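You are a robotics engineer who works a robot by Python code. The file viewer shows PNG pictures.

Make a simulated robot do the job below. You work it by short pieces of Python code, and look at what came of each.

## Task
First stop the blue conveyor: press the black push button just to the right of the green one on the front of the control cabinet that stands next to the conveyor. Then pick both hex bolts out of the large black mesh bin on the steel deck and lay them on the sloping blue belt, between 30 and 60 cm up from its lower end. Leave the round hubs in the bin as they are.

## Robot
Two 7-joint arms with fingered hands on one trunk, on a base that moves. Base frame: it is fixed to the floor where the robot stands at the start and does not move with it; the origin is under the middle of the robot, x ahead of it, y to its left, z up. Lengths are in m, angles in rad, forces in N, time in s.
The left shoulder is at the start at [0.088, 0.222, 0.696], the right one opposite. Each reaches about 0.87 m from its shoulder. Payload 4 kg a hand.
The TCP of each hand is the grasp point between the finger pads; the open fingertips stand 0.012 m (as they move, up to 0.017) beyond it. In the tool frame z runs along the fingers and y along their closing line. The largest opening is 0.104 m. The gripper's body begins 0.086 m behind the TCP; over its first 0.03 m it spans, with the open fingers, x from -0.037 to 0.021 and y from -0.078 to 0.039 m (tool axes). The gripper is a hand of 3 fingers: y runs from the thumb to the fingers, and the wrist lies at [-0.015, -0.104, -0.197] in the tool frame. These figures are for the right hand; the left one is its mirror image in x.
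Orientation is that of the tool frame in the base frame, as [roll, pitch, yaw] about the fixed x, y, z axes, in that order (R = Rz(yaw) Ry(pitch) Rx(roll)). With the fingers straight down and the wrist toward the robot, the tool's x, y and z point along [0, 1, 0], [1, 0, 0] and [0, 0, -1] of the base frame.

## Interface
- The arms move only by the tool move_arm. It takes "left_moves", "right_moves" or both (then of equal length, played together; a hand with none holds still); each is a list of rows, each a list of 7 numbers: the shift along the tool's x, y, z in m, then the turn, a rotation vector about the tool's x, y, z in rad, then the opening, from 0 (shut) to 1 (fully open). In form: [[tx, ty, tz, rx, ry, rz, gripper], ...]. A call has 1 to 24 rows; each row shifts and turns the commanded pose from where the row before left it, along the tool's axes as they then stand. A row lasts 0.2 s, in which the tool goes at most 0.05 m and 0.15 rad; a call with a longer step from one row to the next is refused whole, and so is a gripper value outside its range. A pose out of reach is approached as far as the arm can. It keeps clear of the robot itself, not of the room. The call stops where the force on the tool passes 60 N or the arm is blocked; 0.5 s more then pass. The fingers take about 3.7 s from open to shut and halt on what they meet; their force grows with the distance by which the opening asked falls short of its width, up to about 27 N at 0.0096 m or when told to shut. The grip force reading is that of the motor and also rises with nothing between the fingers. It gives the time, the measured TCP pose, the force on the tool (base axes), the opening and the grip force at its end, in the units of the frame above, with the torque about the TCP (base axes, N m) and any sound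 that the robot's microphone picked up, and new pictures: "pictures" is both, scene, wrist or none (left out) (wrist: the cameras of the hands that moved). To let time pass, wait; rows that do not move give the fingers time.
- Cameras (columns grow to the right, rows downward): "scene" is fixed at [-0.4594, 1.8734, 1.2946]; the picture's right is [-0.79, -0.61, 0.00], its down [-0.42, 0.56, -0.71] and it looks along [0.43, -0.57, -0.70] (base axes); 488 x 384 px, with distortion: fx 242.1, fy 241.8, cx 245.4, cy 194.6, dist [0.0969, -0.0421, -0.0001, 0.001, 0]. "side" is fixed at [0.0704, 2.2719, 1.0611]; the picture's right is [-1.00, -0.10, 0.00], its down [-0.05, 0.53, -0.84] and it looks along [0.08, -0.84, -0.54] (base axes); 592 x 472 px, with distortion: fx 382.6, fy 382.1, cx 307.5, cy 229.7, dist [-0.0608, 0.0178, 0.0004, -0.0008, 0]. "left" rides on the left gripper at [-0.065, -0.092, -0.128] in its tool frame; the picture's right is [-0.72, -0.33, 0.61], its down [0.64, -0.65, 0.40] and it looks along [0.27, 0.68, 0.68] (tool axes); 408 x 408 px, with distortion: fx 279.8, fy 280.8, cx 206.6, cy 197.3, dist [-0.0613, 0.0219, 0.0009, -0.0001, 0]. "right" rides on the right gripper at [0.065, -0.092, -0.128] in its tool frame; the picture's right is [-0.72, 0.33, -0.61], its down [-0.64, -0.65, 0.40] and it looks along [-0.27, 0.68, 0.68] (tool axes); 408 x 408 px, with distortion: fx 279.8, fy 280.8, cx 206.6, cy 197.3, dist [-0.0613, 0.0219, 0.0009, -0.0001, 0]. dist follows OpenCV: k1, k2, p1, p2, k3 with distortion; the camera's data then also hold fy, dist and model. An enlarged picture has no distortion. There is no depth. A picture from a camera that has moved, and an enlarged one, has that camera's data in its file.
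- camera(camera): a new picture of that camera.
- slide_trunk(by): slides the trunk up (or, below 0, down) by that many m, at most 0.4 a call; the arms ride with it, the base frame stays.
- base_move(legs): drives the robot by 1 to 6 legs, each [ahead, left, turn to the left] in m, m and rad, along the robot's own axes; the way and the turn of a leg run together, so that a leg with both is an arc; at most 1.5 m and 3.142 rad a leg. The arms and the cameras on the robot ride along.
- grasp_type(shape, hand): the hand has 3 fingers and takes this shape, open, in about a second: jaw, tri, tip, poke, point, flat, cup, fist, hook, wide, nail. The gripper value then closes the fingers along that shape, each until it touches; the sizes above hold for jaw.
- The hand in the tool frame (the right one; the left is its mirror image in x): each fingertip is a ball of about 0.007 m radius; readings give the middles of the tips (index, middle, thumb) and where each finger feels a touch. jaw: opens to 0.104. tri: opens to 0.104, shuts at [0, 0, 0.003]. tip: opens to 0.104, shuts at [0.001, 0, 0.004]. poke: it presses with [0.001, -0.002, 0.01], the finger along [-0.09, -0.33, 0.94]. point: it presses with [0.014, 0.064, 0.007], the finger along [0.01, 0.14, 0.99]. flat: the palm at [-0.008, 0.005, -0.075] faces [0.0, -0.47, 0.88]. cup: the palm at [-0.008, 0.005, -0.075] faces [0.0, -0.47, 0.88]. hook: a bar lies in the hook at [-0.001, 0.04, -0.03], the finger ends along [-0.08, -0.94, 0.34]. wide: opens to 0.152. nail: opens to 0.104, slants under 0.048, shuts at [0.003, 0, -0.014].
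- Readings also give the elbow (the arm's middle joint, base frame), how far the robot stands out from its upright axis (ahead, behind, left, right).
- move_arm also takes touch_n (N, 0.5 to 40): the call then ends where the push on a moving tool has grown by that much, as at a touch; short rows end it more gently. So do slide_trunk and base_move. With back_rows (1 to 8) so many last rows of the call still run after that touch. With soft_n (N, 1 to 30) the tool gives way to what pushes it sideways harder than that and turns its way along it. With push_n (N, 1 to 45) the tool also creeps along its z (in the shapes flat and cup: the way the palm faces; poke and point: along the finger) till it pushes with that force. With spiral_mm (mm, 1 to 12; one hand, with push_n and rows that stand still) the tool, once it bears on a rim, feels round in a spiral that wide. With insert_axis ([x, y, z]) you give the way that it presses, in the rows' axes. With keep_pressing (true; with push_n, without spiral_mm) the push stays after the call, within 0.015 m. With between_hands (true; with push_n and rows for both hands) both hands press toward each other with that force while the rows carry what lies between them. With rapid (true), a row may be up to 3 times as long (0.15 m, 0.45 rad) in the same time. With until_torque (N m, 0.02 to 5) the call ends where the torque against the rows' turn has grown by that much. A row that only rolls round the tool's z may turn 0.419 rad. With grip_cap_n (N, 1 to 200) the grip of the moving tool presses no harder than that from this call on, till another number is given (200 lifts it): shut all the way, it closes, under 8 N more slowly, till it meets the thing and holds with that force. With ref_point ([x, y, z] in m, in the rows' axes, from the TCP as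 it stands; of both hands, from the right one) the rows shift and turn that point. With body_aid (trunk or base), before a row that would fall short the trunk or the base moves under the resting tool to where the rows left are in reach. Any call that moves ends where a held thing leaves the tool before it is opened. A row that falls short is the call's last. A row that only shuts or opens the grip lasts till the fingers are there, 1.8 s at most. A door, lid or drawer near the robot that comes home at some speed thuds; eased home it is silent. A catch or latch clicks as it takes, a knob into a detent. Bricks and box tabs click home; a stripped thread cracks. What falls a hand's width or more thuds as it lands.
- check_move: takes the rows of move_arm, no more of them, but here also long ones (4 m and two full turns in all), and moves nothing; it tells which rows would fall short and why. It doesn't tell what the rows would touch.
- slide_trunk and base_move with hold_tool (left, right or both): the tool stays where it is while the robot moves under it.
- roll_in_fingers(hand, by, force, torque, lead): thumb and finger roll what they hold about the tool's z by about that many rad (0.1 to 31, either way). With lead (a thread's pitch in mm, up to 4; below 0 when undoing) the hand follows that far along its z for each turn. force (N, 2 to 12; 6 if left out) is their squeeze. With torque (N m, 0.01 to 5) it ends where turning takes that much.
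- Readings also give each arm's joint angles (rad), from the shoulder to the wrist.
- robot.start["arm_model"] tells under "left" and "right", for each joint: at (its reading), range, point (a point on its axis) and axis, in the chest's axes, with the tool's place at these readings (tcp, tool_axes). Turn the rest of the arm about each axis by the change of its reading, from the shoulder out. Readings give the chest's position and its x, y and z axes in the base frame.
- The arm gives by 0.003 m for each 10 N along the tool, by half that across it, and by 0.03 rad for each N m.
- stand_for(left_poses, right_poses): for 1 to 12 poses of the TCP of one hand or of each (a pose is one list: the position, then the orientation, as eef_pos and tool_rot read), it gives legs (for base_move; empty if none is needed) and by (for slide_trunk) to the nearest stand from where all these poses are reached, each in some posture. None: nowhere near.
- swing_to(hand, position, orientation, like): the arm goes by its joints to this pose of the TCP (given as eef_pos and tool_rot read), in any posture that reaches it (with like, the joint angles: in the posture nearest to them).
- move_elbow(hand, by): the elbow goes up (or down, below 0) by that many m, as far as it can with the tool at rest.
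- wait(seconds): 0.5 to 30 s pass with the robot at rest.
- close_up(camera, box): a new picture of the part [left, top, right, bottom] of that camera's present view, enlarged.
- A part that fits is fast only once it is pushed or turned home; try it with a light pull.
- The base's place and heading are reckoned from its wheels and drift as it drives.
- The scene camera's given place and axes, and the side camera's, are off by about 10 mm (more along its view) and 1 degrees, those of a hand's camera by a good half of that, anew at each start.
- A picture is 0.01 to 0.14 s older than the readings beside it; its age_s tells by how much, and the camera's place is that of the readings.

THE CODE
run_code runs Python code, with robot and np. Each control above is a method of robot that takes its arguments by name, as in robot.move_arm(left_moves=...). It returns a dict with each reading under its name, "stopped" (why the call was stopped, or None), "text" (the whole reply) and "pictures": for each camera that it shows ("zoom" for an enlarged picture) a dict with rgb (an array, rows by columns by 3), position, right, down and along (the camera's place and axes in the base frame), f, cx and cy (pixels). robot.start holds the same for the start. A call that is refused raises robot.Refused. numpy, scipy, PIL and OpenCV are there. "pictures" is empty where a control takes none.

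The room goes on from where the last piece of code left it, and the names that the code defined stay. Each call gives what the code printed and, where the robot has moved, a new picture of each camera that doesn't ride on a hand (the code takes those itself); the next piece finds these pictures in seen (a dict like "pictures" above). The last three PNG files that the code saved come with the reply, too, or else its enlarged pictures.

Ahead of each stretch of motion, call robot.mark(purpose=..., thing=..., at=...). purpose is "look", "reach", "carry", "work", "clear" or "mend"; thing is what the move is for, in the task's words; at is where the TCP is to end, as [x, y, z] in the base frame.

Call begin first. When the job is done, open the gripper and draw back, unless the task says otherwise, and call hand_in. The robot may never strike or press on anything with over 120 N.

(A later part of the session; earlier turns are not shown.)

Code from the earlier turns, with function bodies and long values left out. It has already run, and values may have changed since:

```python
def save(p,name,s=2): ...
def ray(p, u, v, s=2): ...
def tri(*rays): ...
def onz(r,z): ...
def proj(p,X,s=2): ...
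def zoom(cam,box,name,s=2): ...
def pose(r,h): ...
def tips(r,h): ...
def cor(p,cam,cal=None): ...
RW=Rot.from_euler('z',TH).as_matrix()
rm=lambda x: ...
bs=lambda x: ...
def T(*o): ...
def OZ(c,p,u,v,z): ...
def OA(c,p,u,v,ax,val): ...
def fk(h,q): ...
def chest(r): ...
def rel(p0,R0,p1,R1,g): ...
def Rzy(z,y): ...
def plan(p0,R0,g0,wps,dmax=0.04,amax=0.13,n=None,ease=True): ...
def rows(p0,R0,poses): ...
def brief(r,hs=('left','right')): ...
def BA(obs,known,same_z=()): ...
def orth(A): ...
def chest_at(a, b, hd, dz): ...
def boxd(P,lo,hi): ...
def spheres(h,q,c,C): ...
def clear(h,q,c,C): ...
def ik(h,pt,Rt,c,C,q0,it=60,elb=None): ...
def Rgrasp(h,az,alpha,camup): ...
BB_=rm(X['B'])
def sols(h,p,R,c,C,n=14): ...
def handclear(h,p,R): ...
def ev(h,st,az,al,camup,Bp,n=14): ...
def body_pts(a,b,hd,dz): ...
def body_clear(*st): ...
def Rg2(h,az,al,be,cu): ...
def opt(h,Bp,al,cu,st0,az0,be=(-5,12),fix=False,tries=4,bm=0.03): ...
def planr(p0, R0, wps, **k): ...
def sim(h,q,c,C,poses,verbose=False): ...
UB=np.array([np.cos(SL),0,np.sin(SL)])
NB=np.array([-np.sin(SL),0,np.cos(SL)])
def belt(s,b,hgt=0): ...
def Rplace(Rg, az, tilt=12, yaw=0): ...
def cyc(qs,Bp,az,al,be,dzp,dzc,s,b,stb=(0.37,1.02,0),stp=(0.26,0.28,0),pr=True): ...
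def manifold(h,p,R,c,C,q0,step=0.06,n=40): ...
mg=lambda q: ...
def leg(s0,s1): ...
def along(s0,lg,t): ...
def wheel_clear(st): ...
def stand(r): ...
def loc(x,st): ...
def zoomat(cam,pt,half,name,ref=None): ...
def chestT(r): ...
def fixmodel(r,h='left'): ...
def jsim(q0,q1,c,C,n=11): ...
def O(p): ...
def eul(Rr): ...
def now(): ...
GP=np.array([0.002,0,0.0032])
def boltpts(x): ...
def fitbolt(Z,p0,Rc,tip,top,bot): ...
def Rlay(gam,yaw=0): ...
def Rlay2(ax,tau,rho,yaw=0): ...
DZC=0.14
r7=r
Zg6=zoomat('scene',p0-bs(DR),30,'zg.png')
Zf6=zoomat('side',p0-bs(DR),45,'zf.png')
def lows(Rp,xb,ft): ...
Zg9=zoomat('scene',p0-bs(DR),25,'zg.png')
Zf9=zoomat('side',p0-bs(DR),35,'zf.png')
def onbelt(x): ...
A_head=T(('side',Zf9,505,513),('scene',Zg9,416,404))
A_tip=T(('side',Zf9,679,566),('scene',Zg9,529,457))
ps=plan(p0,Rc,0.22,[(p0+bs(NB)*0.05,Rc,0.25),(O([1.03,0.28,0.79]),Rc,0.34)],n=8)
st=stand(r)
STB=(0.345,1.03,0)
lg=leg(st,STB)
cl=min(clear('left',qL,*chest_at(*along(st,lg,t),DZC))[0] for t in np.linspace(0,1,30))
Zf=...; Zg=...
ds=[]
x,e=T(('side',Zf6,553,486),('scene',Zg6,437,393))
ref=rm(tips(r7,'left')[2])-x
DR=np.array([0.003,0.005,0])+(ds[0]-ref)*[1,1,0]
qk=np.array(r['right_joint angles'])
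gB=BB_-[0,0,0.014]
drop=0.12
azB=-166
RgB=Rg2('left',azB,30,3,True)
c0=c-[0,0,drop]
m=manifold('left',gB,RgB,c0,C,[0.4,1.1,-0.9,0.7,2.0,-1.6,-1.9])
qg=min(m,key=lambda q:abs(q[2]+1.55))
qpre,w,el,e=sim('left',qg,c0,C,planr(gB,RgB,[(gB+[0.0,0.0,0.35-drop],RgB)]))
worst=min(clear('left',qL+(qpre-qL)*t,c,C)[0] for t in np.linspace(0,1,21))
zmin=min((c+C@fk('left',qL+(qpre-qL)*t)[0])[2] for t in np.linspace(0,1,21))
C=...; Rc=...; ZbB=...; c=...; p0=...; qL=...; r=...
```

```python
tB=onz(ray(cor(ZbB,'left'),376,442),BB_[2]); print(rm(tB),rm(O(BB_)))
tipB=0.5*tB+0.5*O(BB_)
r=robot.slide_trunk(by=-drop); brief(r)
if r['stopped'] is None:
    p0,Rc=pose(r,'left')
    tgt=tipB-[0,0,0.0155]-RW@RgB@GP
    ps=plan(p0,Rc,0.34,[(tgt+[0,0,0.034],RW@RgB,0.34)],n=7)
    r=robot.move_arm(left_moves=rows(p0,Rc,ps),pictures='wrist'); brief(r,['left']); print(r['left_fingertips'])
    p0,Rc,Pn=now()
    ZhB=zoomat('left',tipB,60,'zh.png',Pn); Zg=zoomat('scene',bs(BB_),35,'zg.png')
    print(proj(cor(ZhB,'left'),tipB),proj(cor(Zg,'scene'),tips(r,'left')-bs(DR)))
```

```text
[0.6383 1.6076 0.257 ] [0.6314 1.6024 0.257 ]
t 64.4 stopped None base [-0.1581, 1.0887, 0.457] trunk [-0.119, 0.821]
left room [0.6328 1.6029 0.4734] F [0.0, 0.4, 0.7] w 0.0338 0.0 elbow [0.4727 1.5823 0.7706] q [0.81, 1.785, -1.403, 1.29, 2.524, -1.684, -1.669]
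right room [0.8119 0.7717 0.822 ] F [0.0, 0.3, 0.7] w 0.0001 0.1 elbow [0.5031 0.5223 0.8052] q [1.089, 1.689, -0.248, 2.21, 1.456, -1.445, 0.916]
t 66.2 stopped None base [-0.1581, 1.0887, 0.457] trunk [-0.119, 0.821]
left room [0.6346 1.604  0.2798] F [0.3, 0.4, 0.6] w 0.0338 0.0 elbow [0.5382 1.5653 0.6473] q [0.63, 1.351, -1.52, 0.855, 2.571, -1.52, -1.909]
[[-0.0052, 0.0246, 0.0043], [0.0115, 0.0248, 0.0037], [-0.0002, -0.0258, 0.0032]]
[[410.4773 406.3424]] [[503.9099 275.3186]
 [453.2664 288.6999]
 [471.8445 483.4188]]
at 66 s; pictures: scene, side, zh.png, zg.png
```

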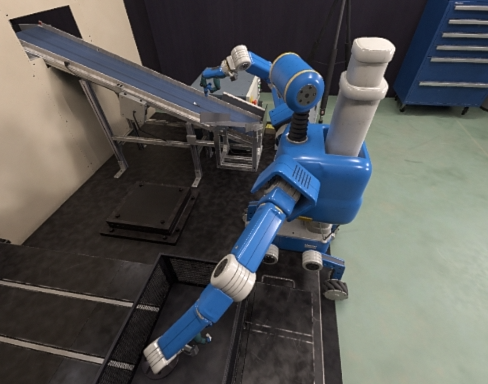

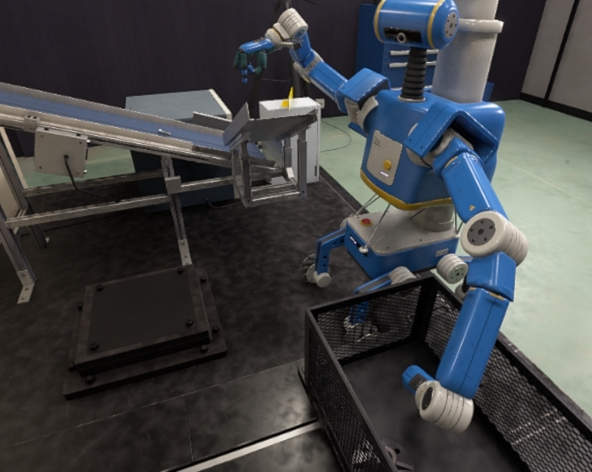

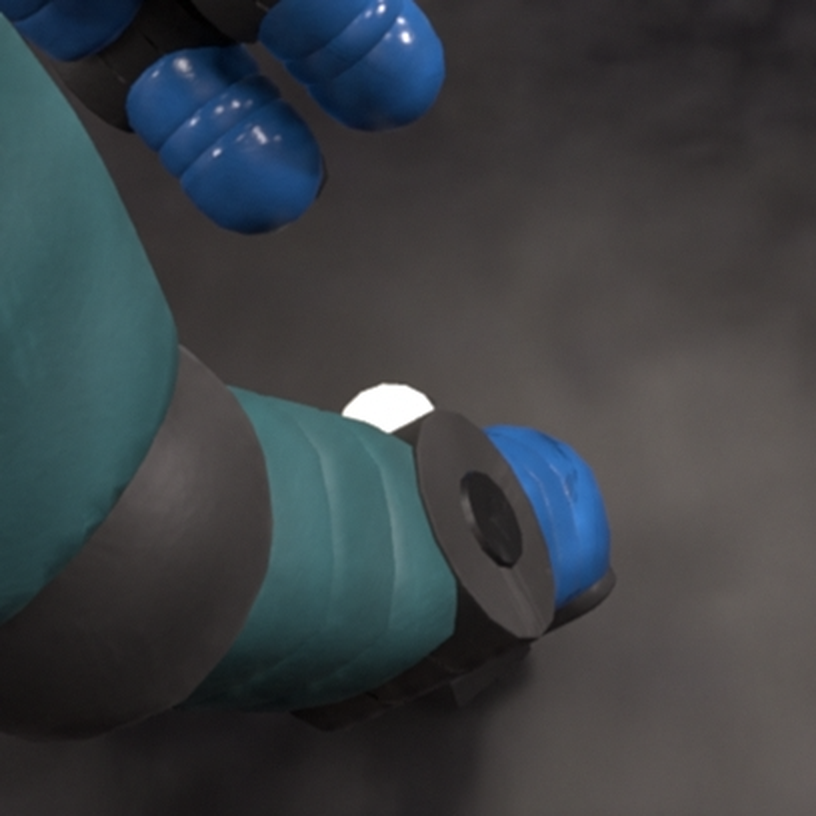

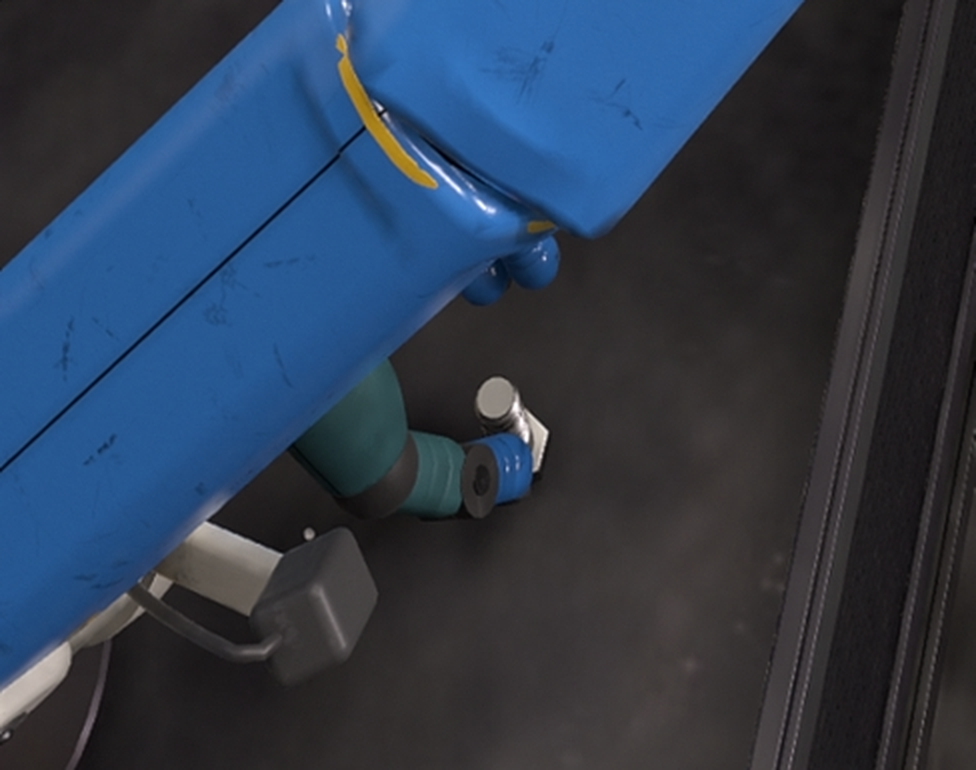

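```python
t1=onz(ray(cor(ZhB,'left'),390,427),BB_[2])
ft=p0+np.array(r['left_fingertips'])@Rc.T
dd=np.mean([ft[i]-onz(ray(cor(Zg,'scene'),*px),ft[i][2]) for i,px in ((0,(533,262)),(1,(484,279)),(2,(504,466)))],0)
t2=bs(BB_)+dd; print(rm(t1),rm(t2),rm(dd)); DR=rm(dd)*[1,1,0]
tipB=0.5*(t1+t2)
tgt=tipB-[0,0,0.015]-RW@RgB@np.array([0.0015,-0.0005,0.0032])
ps=plan(p0,Rc,0.34,[(tgt,RW@RgB,0.25)],n=5)
r=robot.move_arm(left_moves=rows(p0,Rc,ps),pictures='wrist'); brief(r,['left']); print(r['left_fingertips'],r.get('left_touch'))
p0,Rc,Pn=now(); print('err',Rc.T@(p0-tgt))
Zg=zoomat('scene',bs(BB_),30,'zg.png'); Zh2=zoomat('left',tipB-[0,0,0.015],50,'zh.png',Pn)
print(proj(cor(Zh2,'left'),[tipB,tipB-[0,0,0.041]]),proj(cor(Zh2,'left'),p0+np.array(r['left_fingertips'])@Rc.T))
print(proj(cor(Zg,'scene'),bs(BB_-[0,0,0.015])))
```

```text
[0.6371 1.6068 0.257 ] [0.6384 1.6081 0.257 ] [ 0.0107 -0.001   0.    ]
t 68.3 stopped None base [-0.1581, 1.0887, 0.457] trunk [-0.119, 0.821]
left room [0.6372 1.6069 0.2463] F [-0.1, 0.0, 0.6] w 0.0276 0.1 elbow [0.5456 1.5475 0.603 ] q [0.562, 1.216, -1.415, 0.66, 2.499, -1.567, -1.962]
[[-0.0058, 0.02, 0.004], [0.011, 0.0204, 0.0033], [-0.0007, -0.0213, 0.003]] None
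err [-0.0021 -0.0015 -0.0002]
[[373.8986 304.2732]
 [461.7876 562.8093]] [[424.7141 161.1795]
 [272.9134 278.7524]
 [548.995  622.8139]]
[[504.0938 417.3122]]
at 68 s; pictures: scene, side, zg.png, zh.png
```

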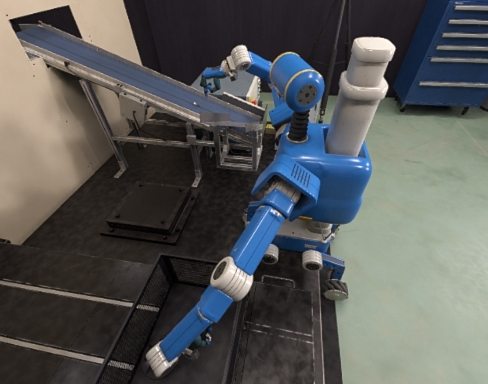

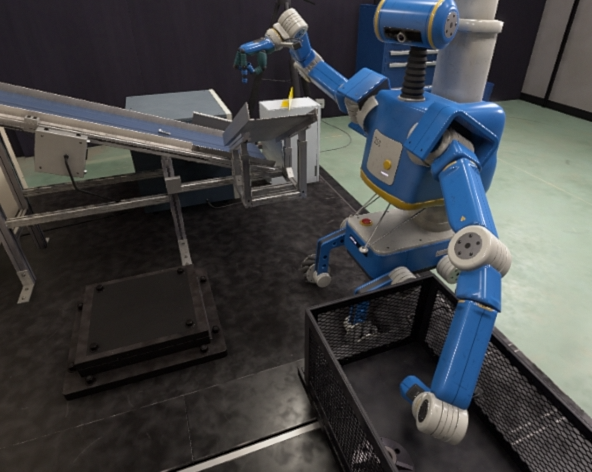

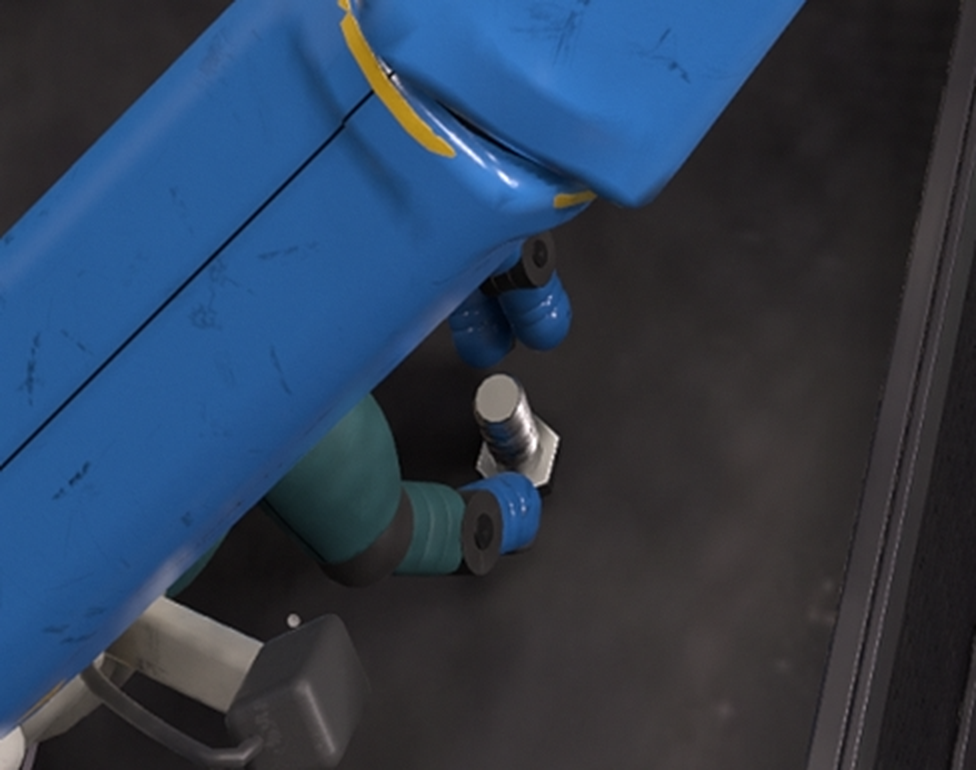

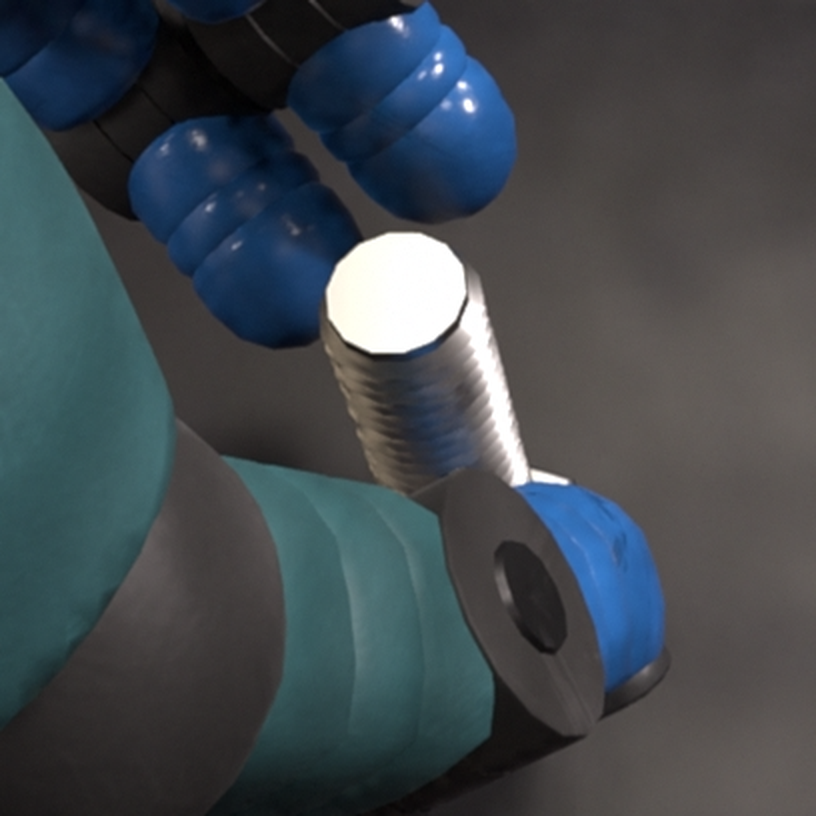

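```python
hB=bs([np.cos(np.radians(azB)),np.sin(np.radians(azB)),0])
d=Rc.T@(-0.001*hB+[0,0,-0.0005])
r=robot.move_arm(left_moves=[[*map(float,d),0,0,0,0.21],[0,0,0,0,0,0,0.17],[0,0,0,0,0,0,0]],grip_cap_n=10,pictures='wrist'); brief(r,['left']); print(r['left_fingertips'],r.get('left_touch'),r.get('heard'))
p0,Rc,Pn=now()
Zh3=zoomat('left',tipB-[0,0,0.015],50,'zh.png',Pn); Zg=zoomat('scene',bs(BB_),30,'zg.png')
```

```text
t 71.0 stopped None base [-0.1581, 1.0887, 0.457] trunk [-0.119, 0.821]
left room [0.6375 1.6071 0.2471] F [0.2, -0.3, 1.0] w 0.0087 8.1 elbow [0.5444 1.5494 0.6003] q [0.564, 1.211, -1.415, 0.653, 2.499, -1.571, -1.963]
[[-0.0058, 0.0082, 0.0032], [0.0125, 0.0129, 0.0031], [-0.0012, -0.007, 0.0027]] [[-0.0016, 0.0062, -0.0008], [0.0085, 0.0074, 0.0042], [0.0024, -0.0017, 0.0013]] None
at 71 s; pictures: scene, side, zh.png, zg.png
```

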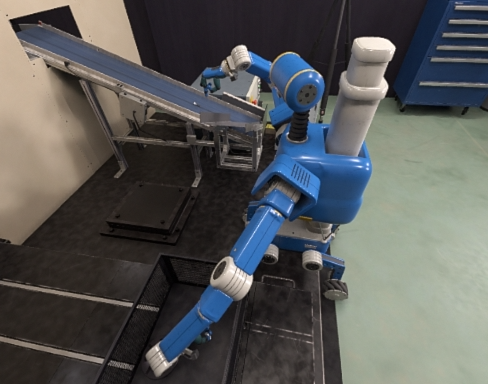

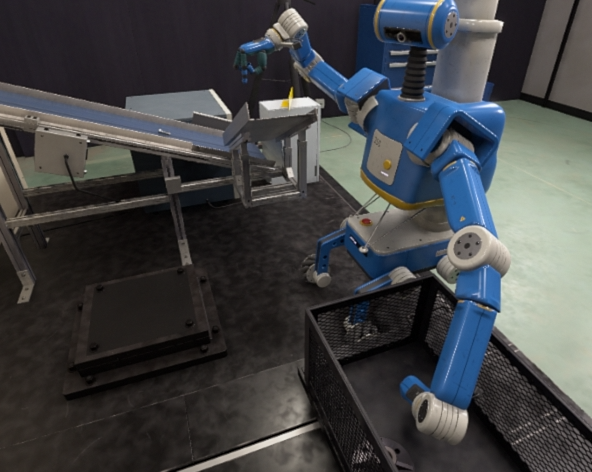

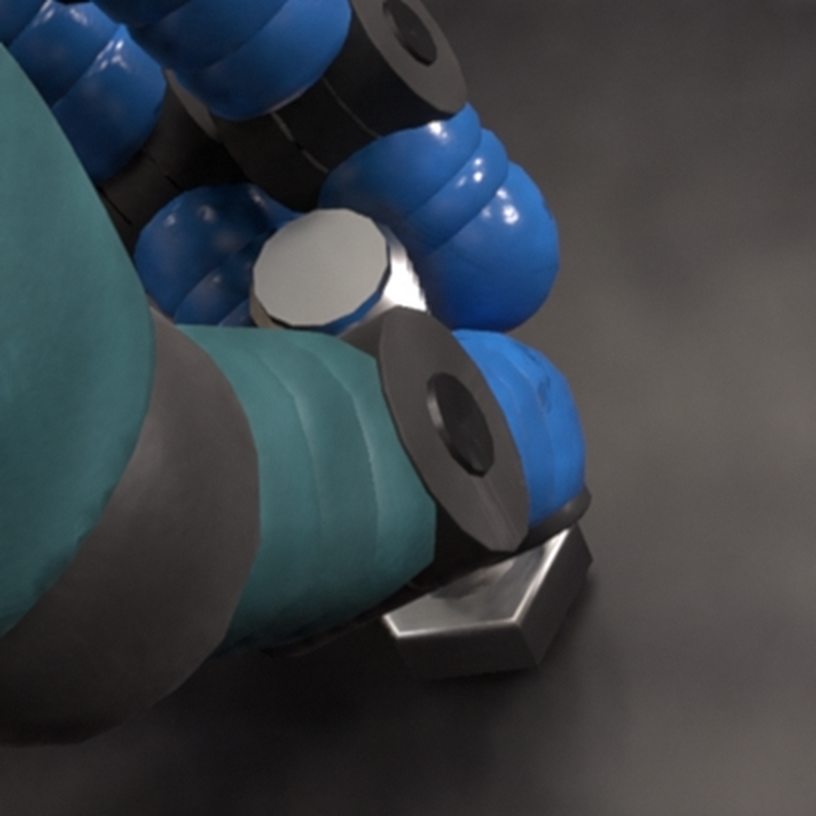

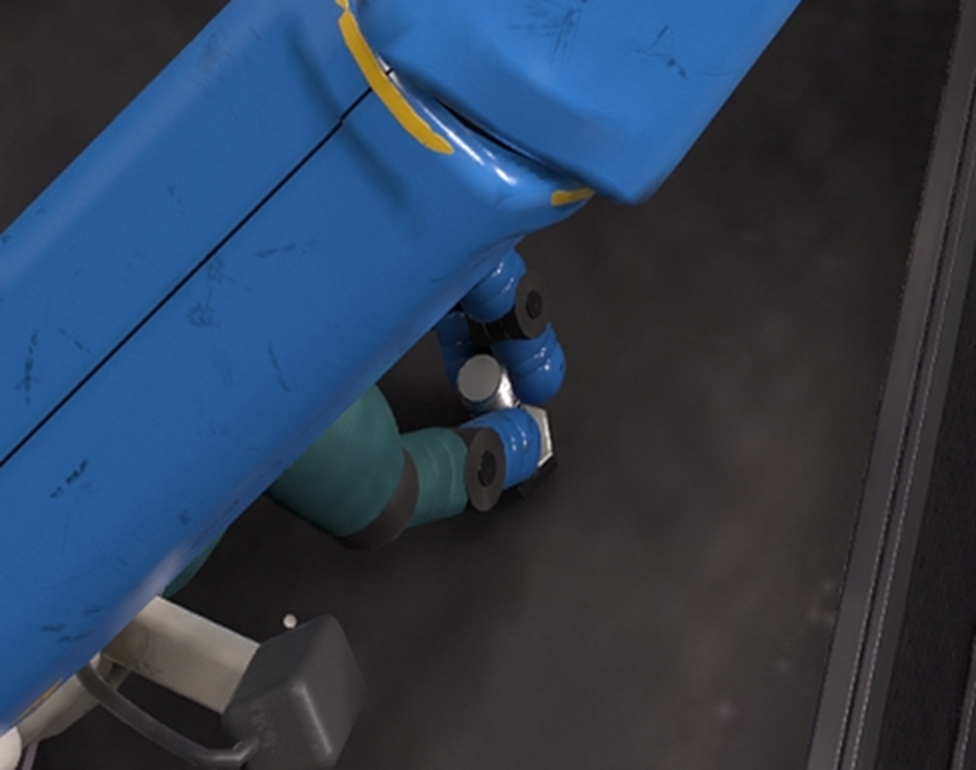

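```python
robot.mark(purpose='mend',thing='second hex bolt in the mesh bin',at=[float(v) for v in p0-0.0028*hB])
pprev=p0
ps=[(p0,Rc,0.12),(p0-0.0008*hB,Rc,0.16),(p0-0.0028*hB-[0,0,0.001],Rc,0.2)]
r=robot.move_arm(left_moves=rows(p0,Rc,ps),pictures='wrist'); brief(r,['left']); print(r['left_fingertips'],r.get('left_touch'),r.get('heard'))
p0,Rc,Pn=now(); print((p0-pprev)@hB,Rc.T@(p0-pprev))
Zh3=zoomat('left',tipB-[0,0,0.015],50,'zh.png',Pn); Zg=zoomat('scene',bs(BB_),30,'zg.png')
print(proj(cor(Zh3,'left'),[tipB,tipB-[0,0,0.041]]),proj(cor(Zh3,'left'),p0+np.array(r['left_fingertips'])@Rc.T))
```

```text
t 72.6 stopped None base [-0.1581, 1.0887, 0.457] trunk [-0.119, 0.821]
left room [0.6404 1.6081 0.2456] F [0.2, -0.4, 0.6] w 0.0206 0.1 elbow [0.5489 1.543  0.598 ] q [0.571, 1.194, -1.414, 0.62, 2.494, -1.583, -1.967]
[[-0.0063, 0.0158, 0.0041], [0.0106, 0.0167, 0.004], [-0.0002, -0.0165, 0.0034]] None None
-0.004128549802698552 [ 0.0047  0.0008 -0.0001]
[[378.8752 301.5227]
 [458.3147 567.9512]] [[388.9288 227.2008]
 [236.3789 344.3972]
 [466.0576 603.3886]]
at 73 s; pictures: scene, side, zh.png, zg.png
```

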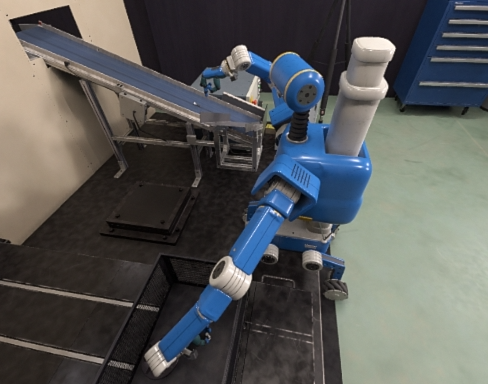

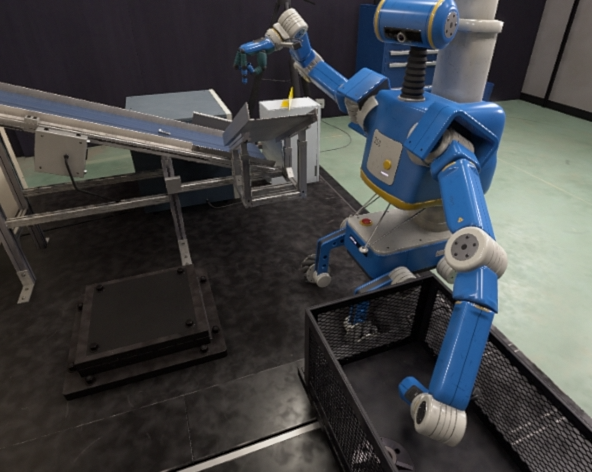

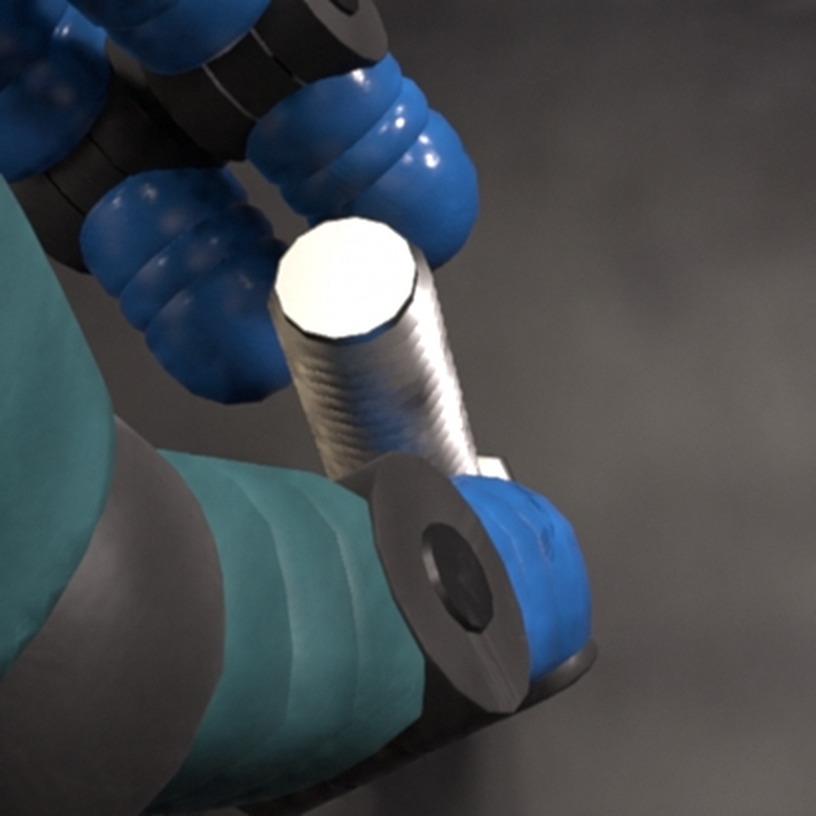

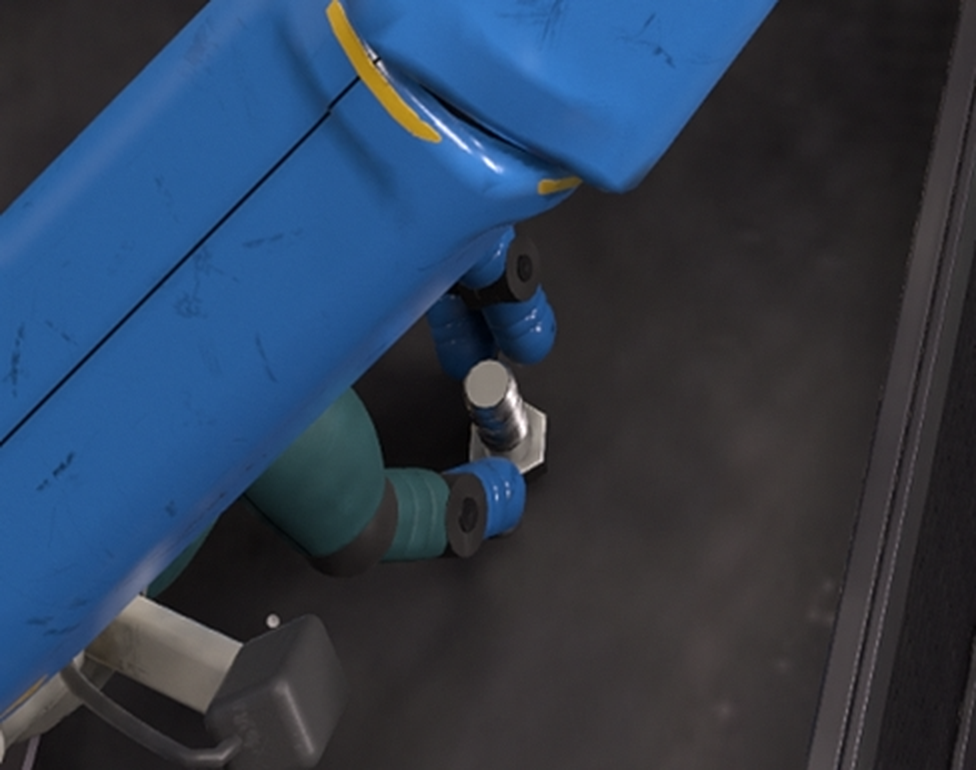

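```python
robot.mark(purpose='reach',thing='second hex bolt in the mesh bin',at=[float(v) for v in p0])
pprev=p0
d=Rc.T@(-0.001*hB)+[0,0.0025,0]
r=robot.move_arm(left_moves=[[*map(float,d),0,0,0,0.16]])
p0,Rc,Pn=now(); lat=(p0-pprev)@hB; print(lat,Rc.T@(p0-pprev),r['left_fingertips'],r.get('left_touch'))
if -0.002<lat<-0.0001:
    r=robot.move_arm(left_moves=[[0,0,0,0,0,0,0]],grip_cap_n=10); brief(r,['left']); print(r['left_fingertips'],r.get('left_touch'),r.get('heard'))
    p0,Rc,Pn=now()
Zh3=zoomat('left',tipB-[0,0,0.015],50,'zh.png',Pn); Zg=zoomat('scene',bs(BB_),30,'zg.png')
```

```text
0.00044415502188357704 [-0.0004  0.0027 -0.    ] [[-0.0058, 0.012, 0.0026], [0.0115, 0.0151, 0.0027], [-0.0007, -0.0092, 0.0006]] [[-0.0018, 0.0075, 0.0026], None, [-0.0009, -0.0029, 0.0007]]
at 73 s; pictures: scene, side, zh.png, zg.png
```

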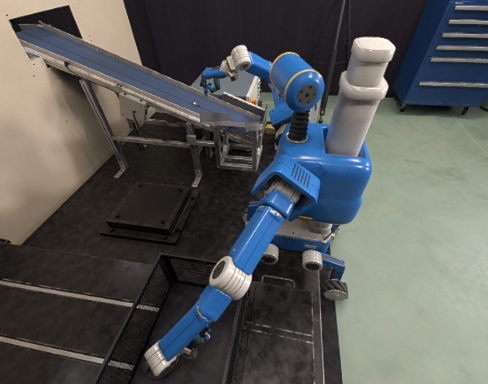

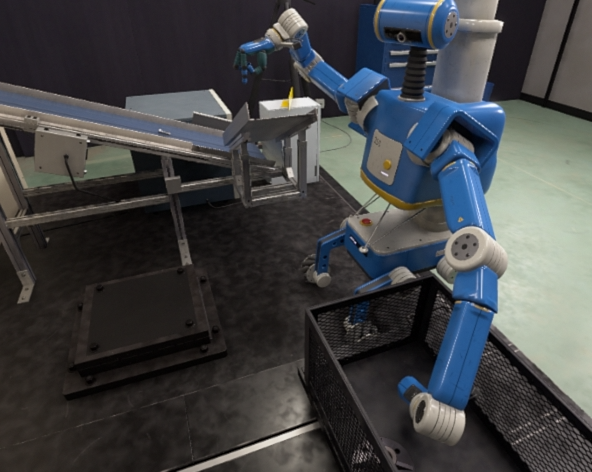

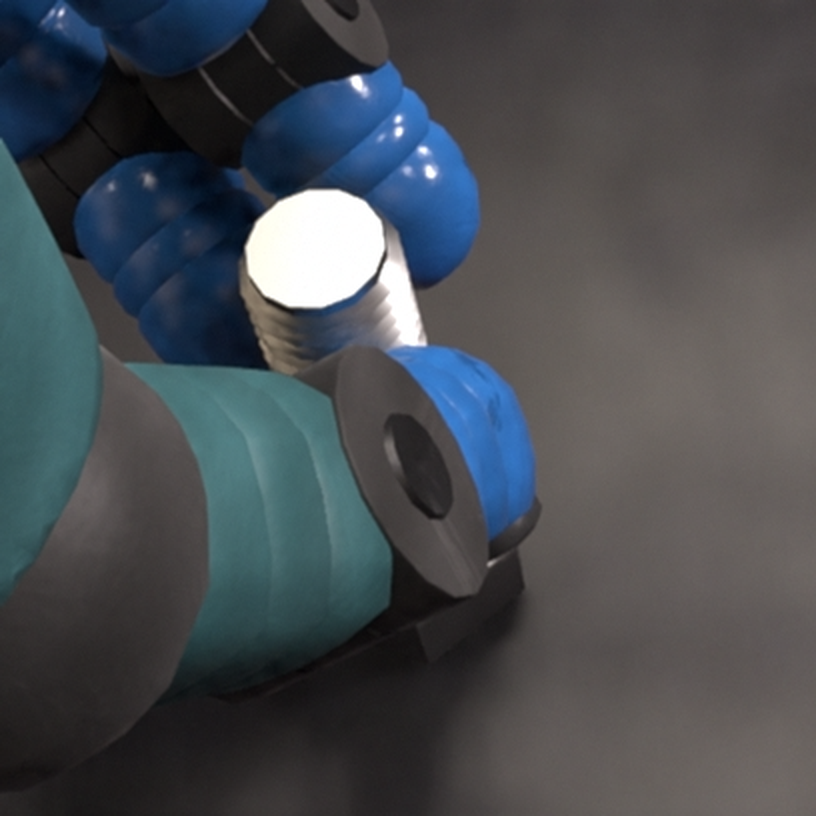

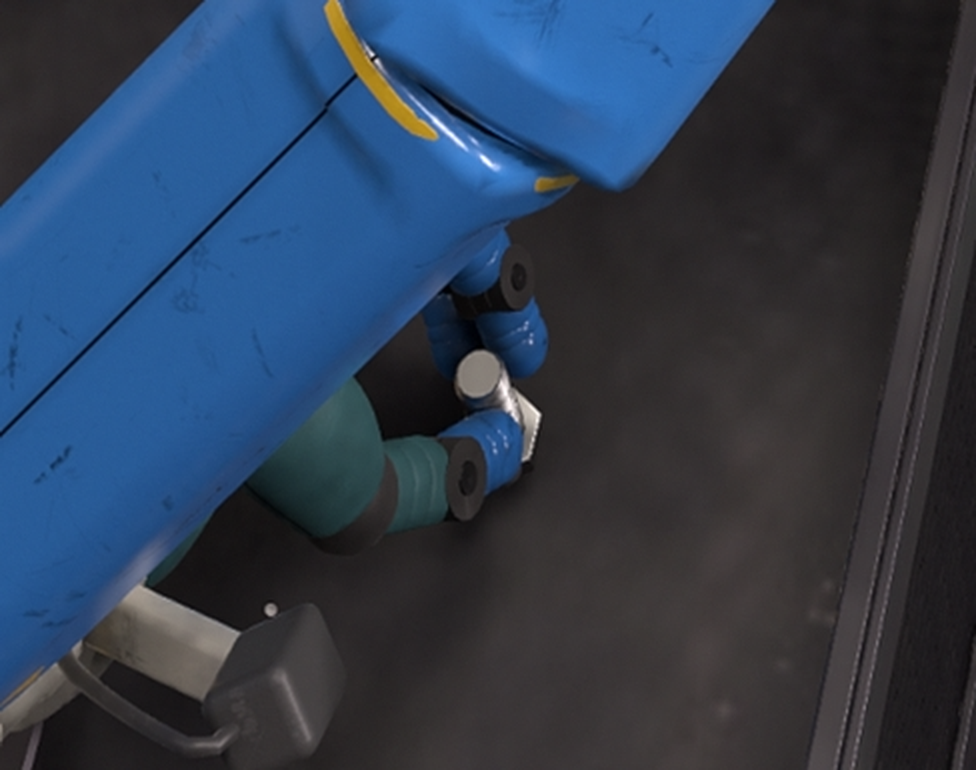

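```python
r=robot.move_arm(left_moves=[[0,0,0,0,0,0,0]],grip_cap_n=10); brief(r,['left']); print(r['left_fingertips'],r.get('left_touch'),r.get('heard'))
p0,Rc,Pn=now()
Zh3=zoomat('left',tipB-[0,0,0.015],50,'zh.png',Pn); Zg=zoomat('scene',bs(BB_),30,'zg.png')
```

```text
t 74.9 stopped None base [-0.1581, 1.0887, 0.457] trunk [-0.119, 0.821]
left room [0.6418 1.6065 0.2454] F [0.0, -0.7, 1.8] w 0.0104 6.5 elbow [0.5483 1.5448 0.5966] q [0.571, 1.196, -1.414, 0.632, 2.494, -1.578, -1.96]
[[-0.0064, 0.0116, 0.0028], [0.011, 0.0054, 0.0035], [0.0, -0.0133, 0.0023]] [None, [0.0069, 0.0027, 0.007], [0.0016, -0.0061, 0.0012]] None
at 75 s; pictures: scene, side, zh.png, zg.png
```

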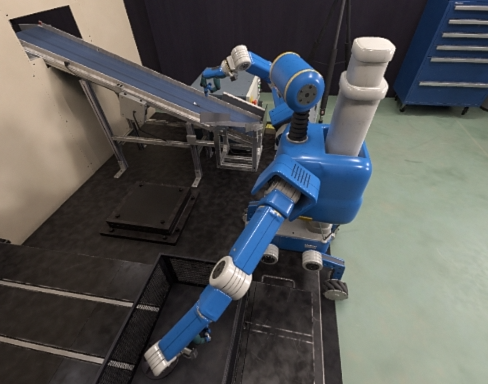

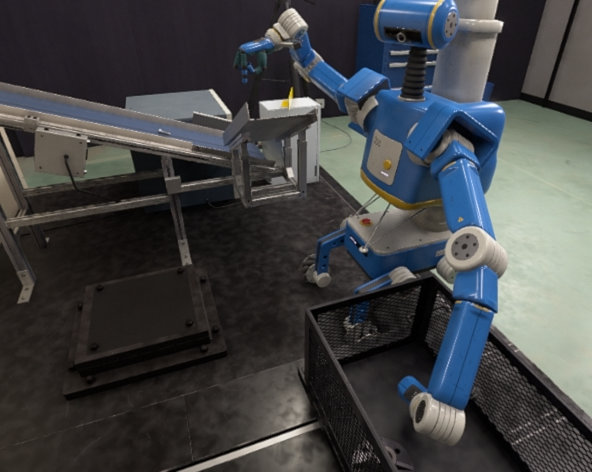

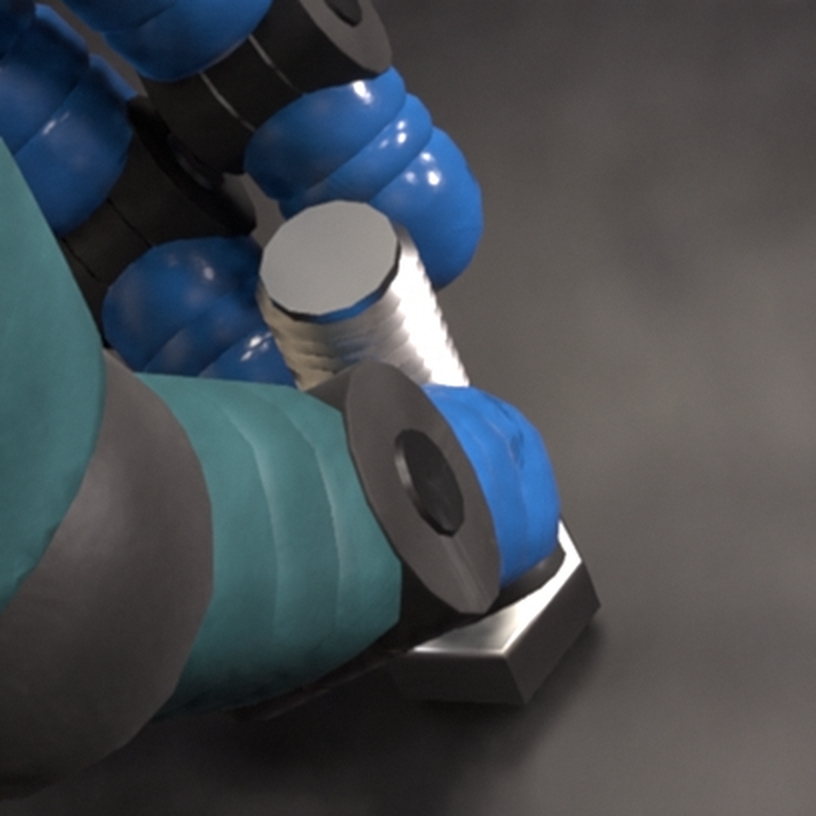

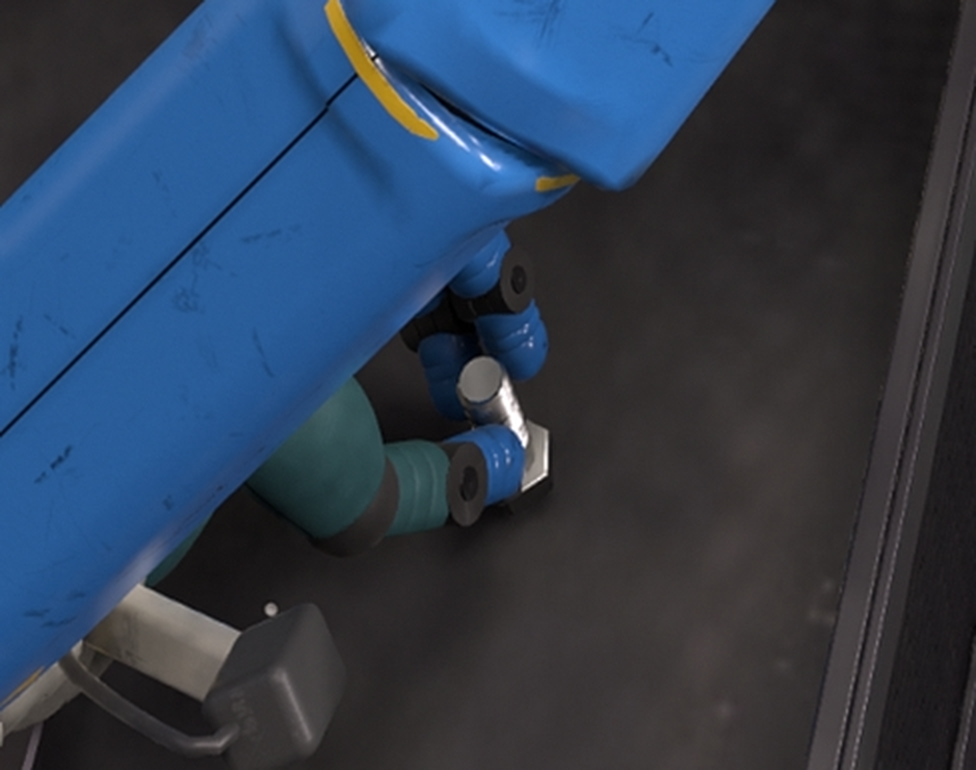

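```python
robot.mark(purpose='carry',thing='second hex bolt',at=[float(v) for v in O(belt(0.455,0.2,0.02))])
ps=[(p0+[0,0,h],Rc,0) for h in (0.006,0.016,0.03)]
r=robot.move_arm(left_moves=rows(p0,Rc,ps)); brief(r,['left']); print(r['left_fingertips'],r.get('left_touch'),r.get('heard'))
if all(t is not None for t in (r.get('left_touch') or [None])):
    p0,Rc=pose(r,'left'); ps=plan(p0,Rc,0,[(p0+bs([0.005,-0.01,0.24]),Rc,0)],n=8)
    r=robot.move_arm(left_moves=rows(p0,Rc,ps)); brief(r,['left']); print(r['left_fingertips'],r.get('left_touch'),r.get('heard'))
p0,Rc,Pn=now()
Zh4=zoomat('left',p0+Rc@[0.002,0,0.006],50,'zh.png',Pn); Zg=zoomat('scene',p0-bs(DR),30,'zg.png')
```

```text
t 76.0 stopped None base [-0.1581, 1.0887, 0.457] trunk [-0.119, 0.821]
left room [0.642  1.6044 0.2731] F [0.1, 0.4, 0.1] w 0.0074 6.9 elbow [0.5378 1.563  0.6294] q [0.578, 1.307, -1.391, 0.796, 2.485, -1.553, -1.899]
[[-0.006, 0.0104, 0.0027], [0.011, 0.0054, 0.0035], [-0.0008, -0.0117, 0.002]] [[-0.0032, 0.0062, 0.0015], [0.0067, 0.0022, 0.0058], [0.0013, -0.007, 0.0023]] None
t 78.9 stopped None base [-0.1581, 1.0887, 0.457] trunk [-0.119, 0.821]
left room [0.6476 1.5954 0.516 ] F [0.0, -0.7, 0.5] w 0.0063 7.0 elbow [0.4662 1.5798 0.7758] q [0.721, 1.808, -1.171, 1.3, 2.505, -1.772, -1.566]
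[[-0.0064, 0.0086, 0.0025], [0.0121, 0.0045, 0.0036], [-0.0004, -0.0118, 0.0019]] [[-0.0033, 0.005, 0.0008], [0.0078, 0.0019, 0.0057], [0.0013, -0.0077, 0.0028]] None
at 79 s; pictures: scene, side, zh.png, zg.png
```

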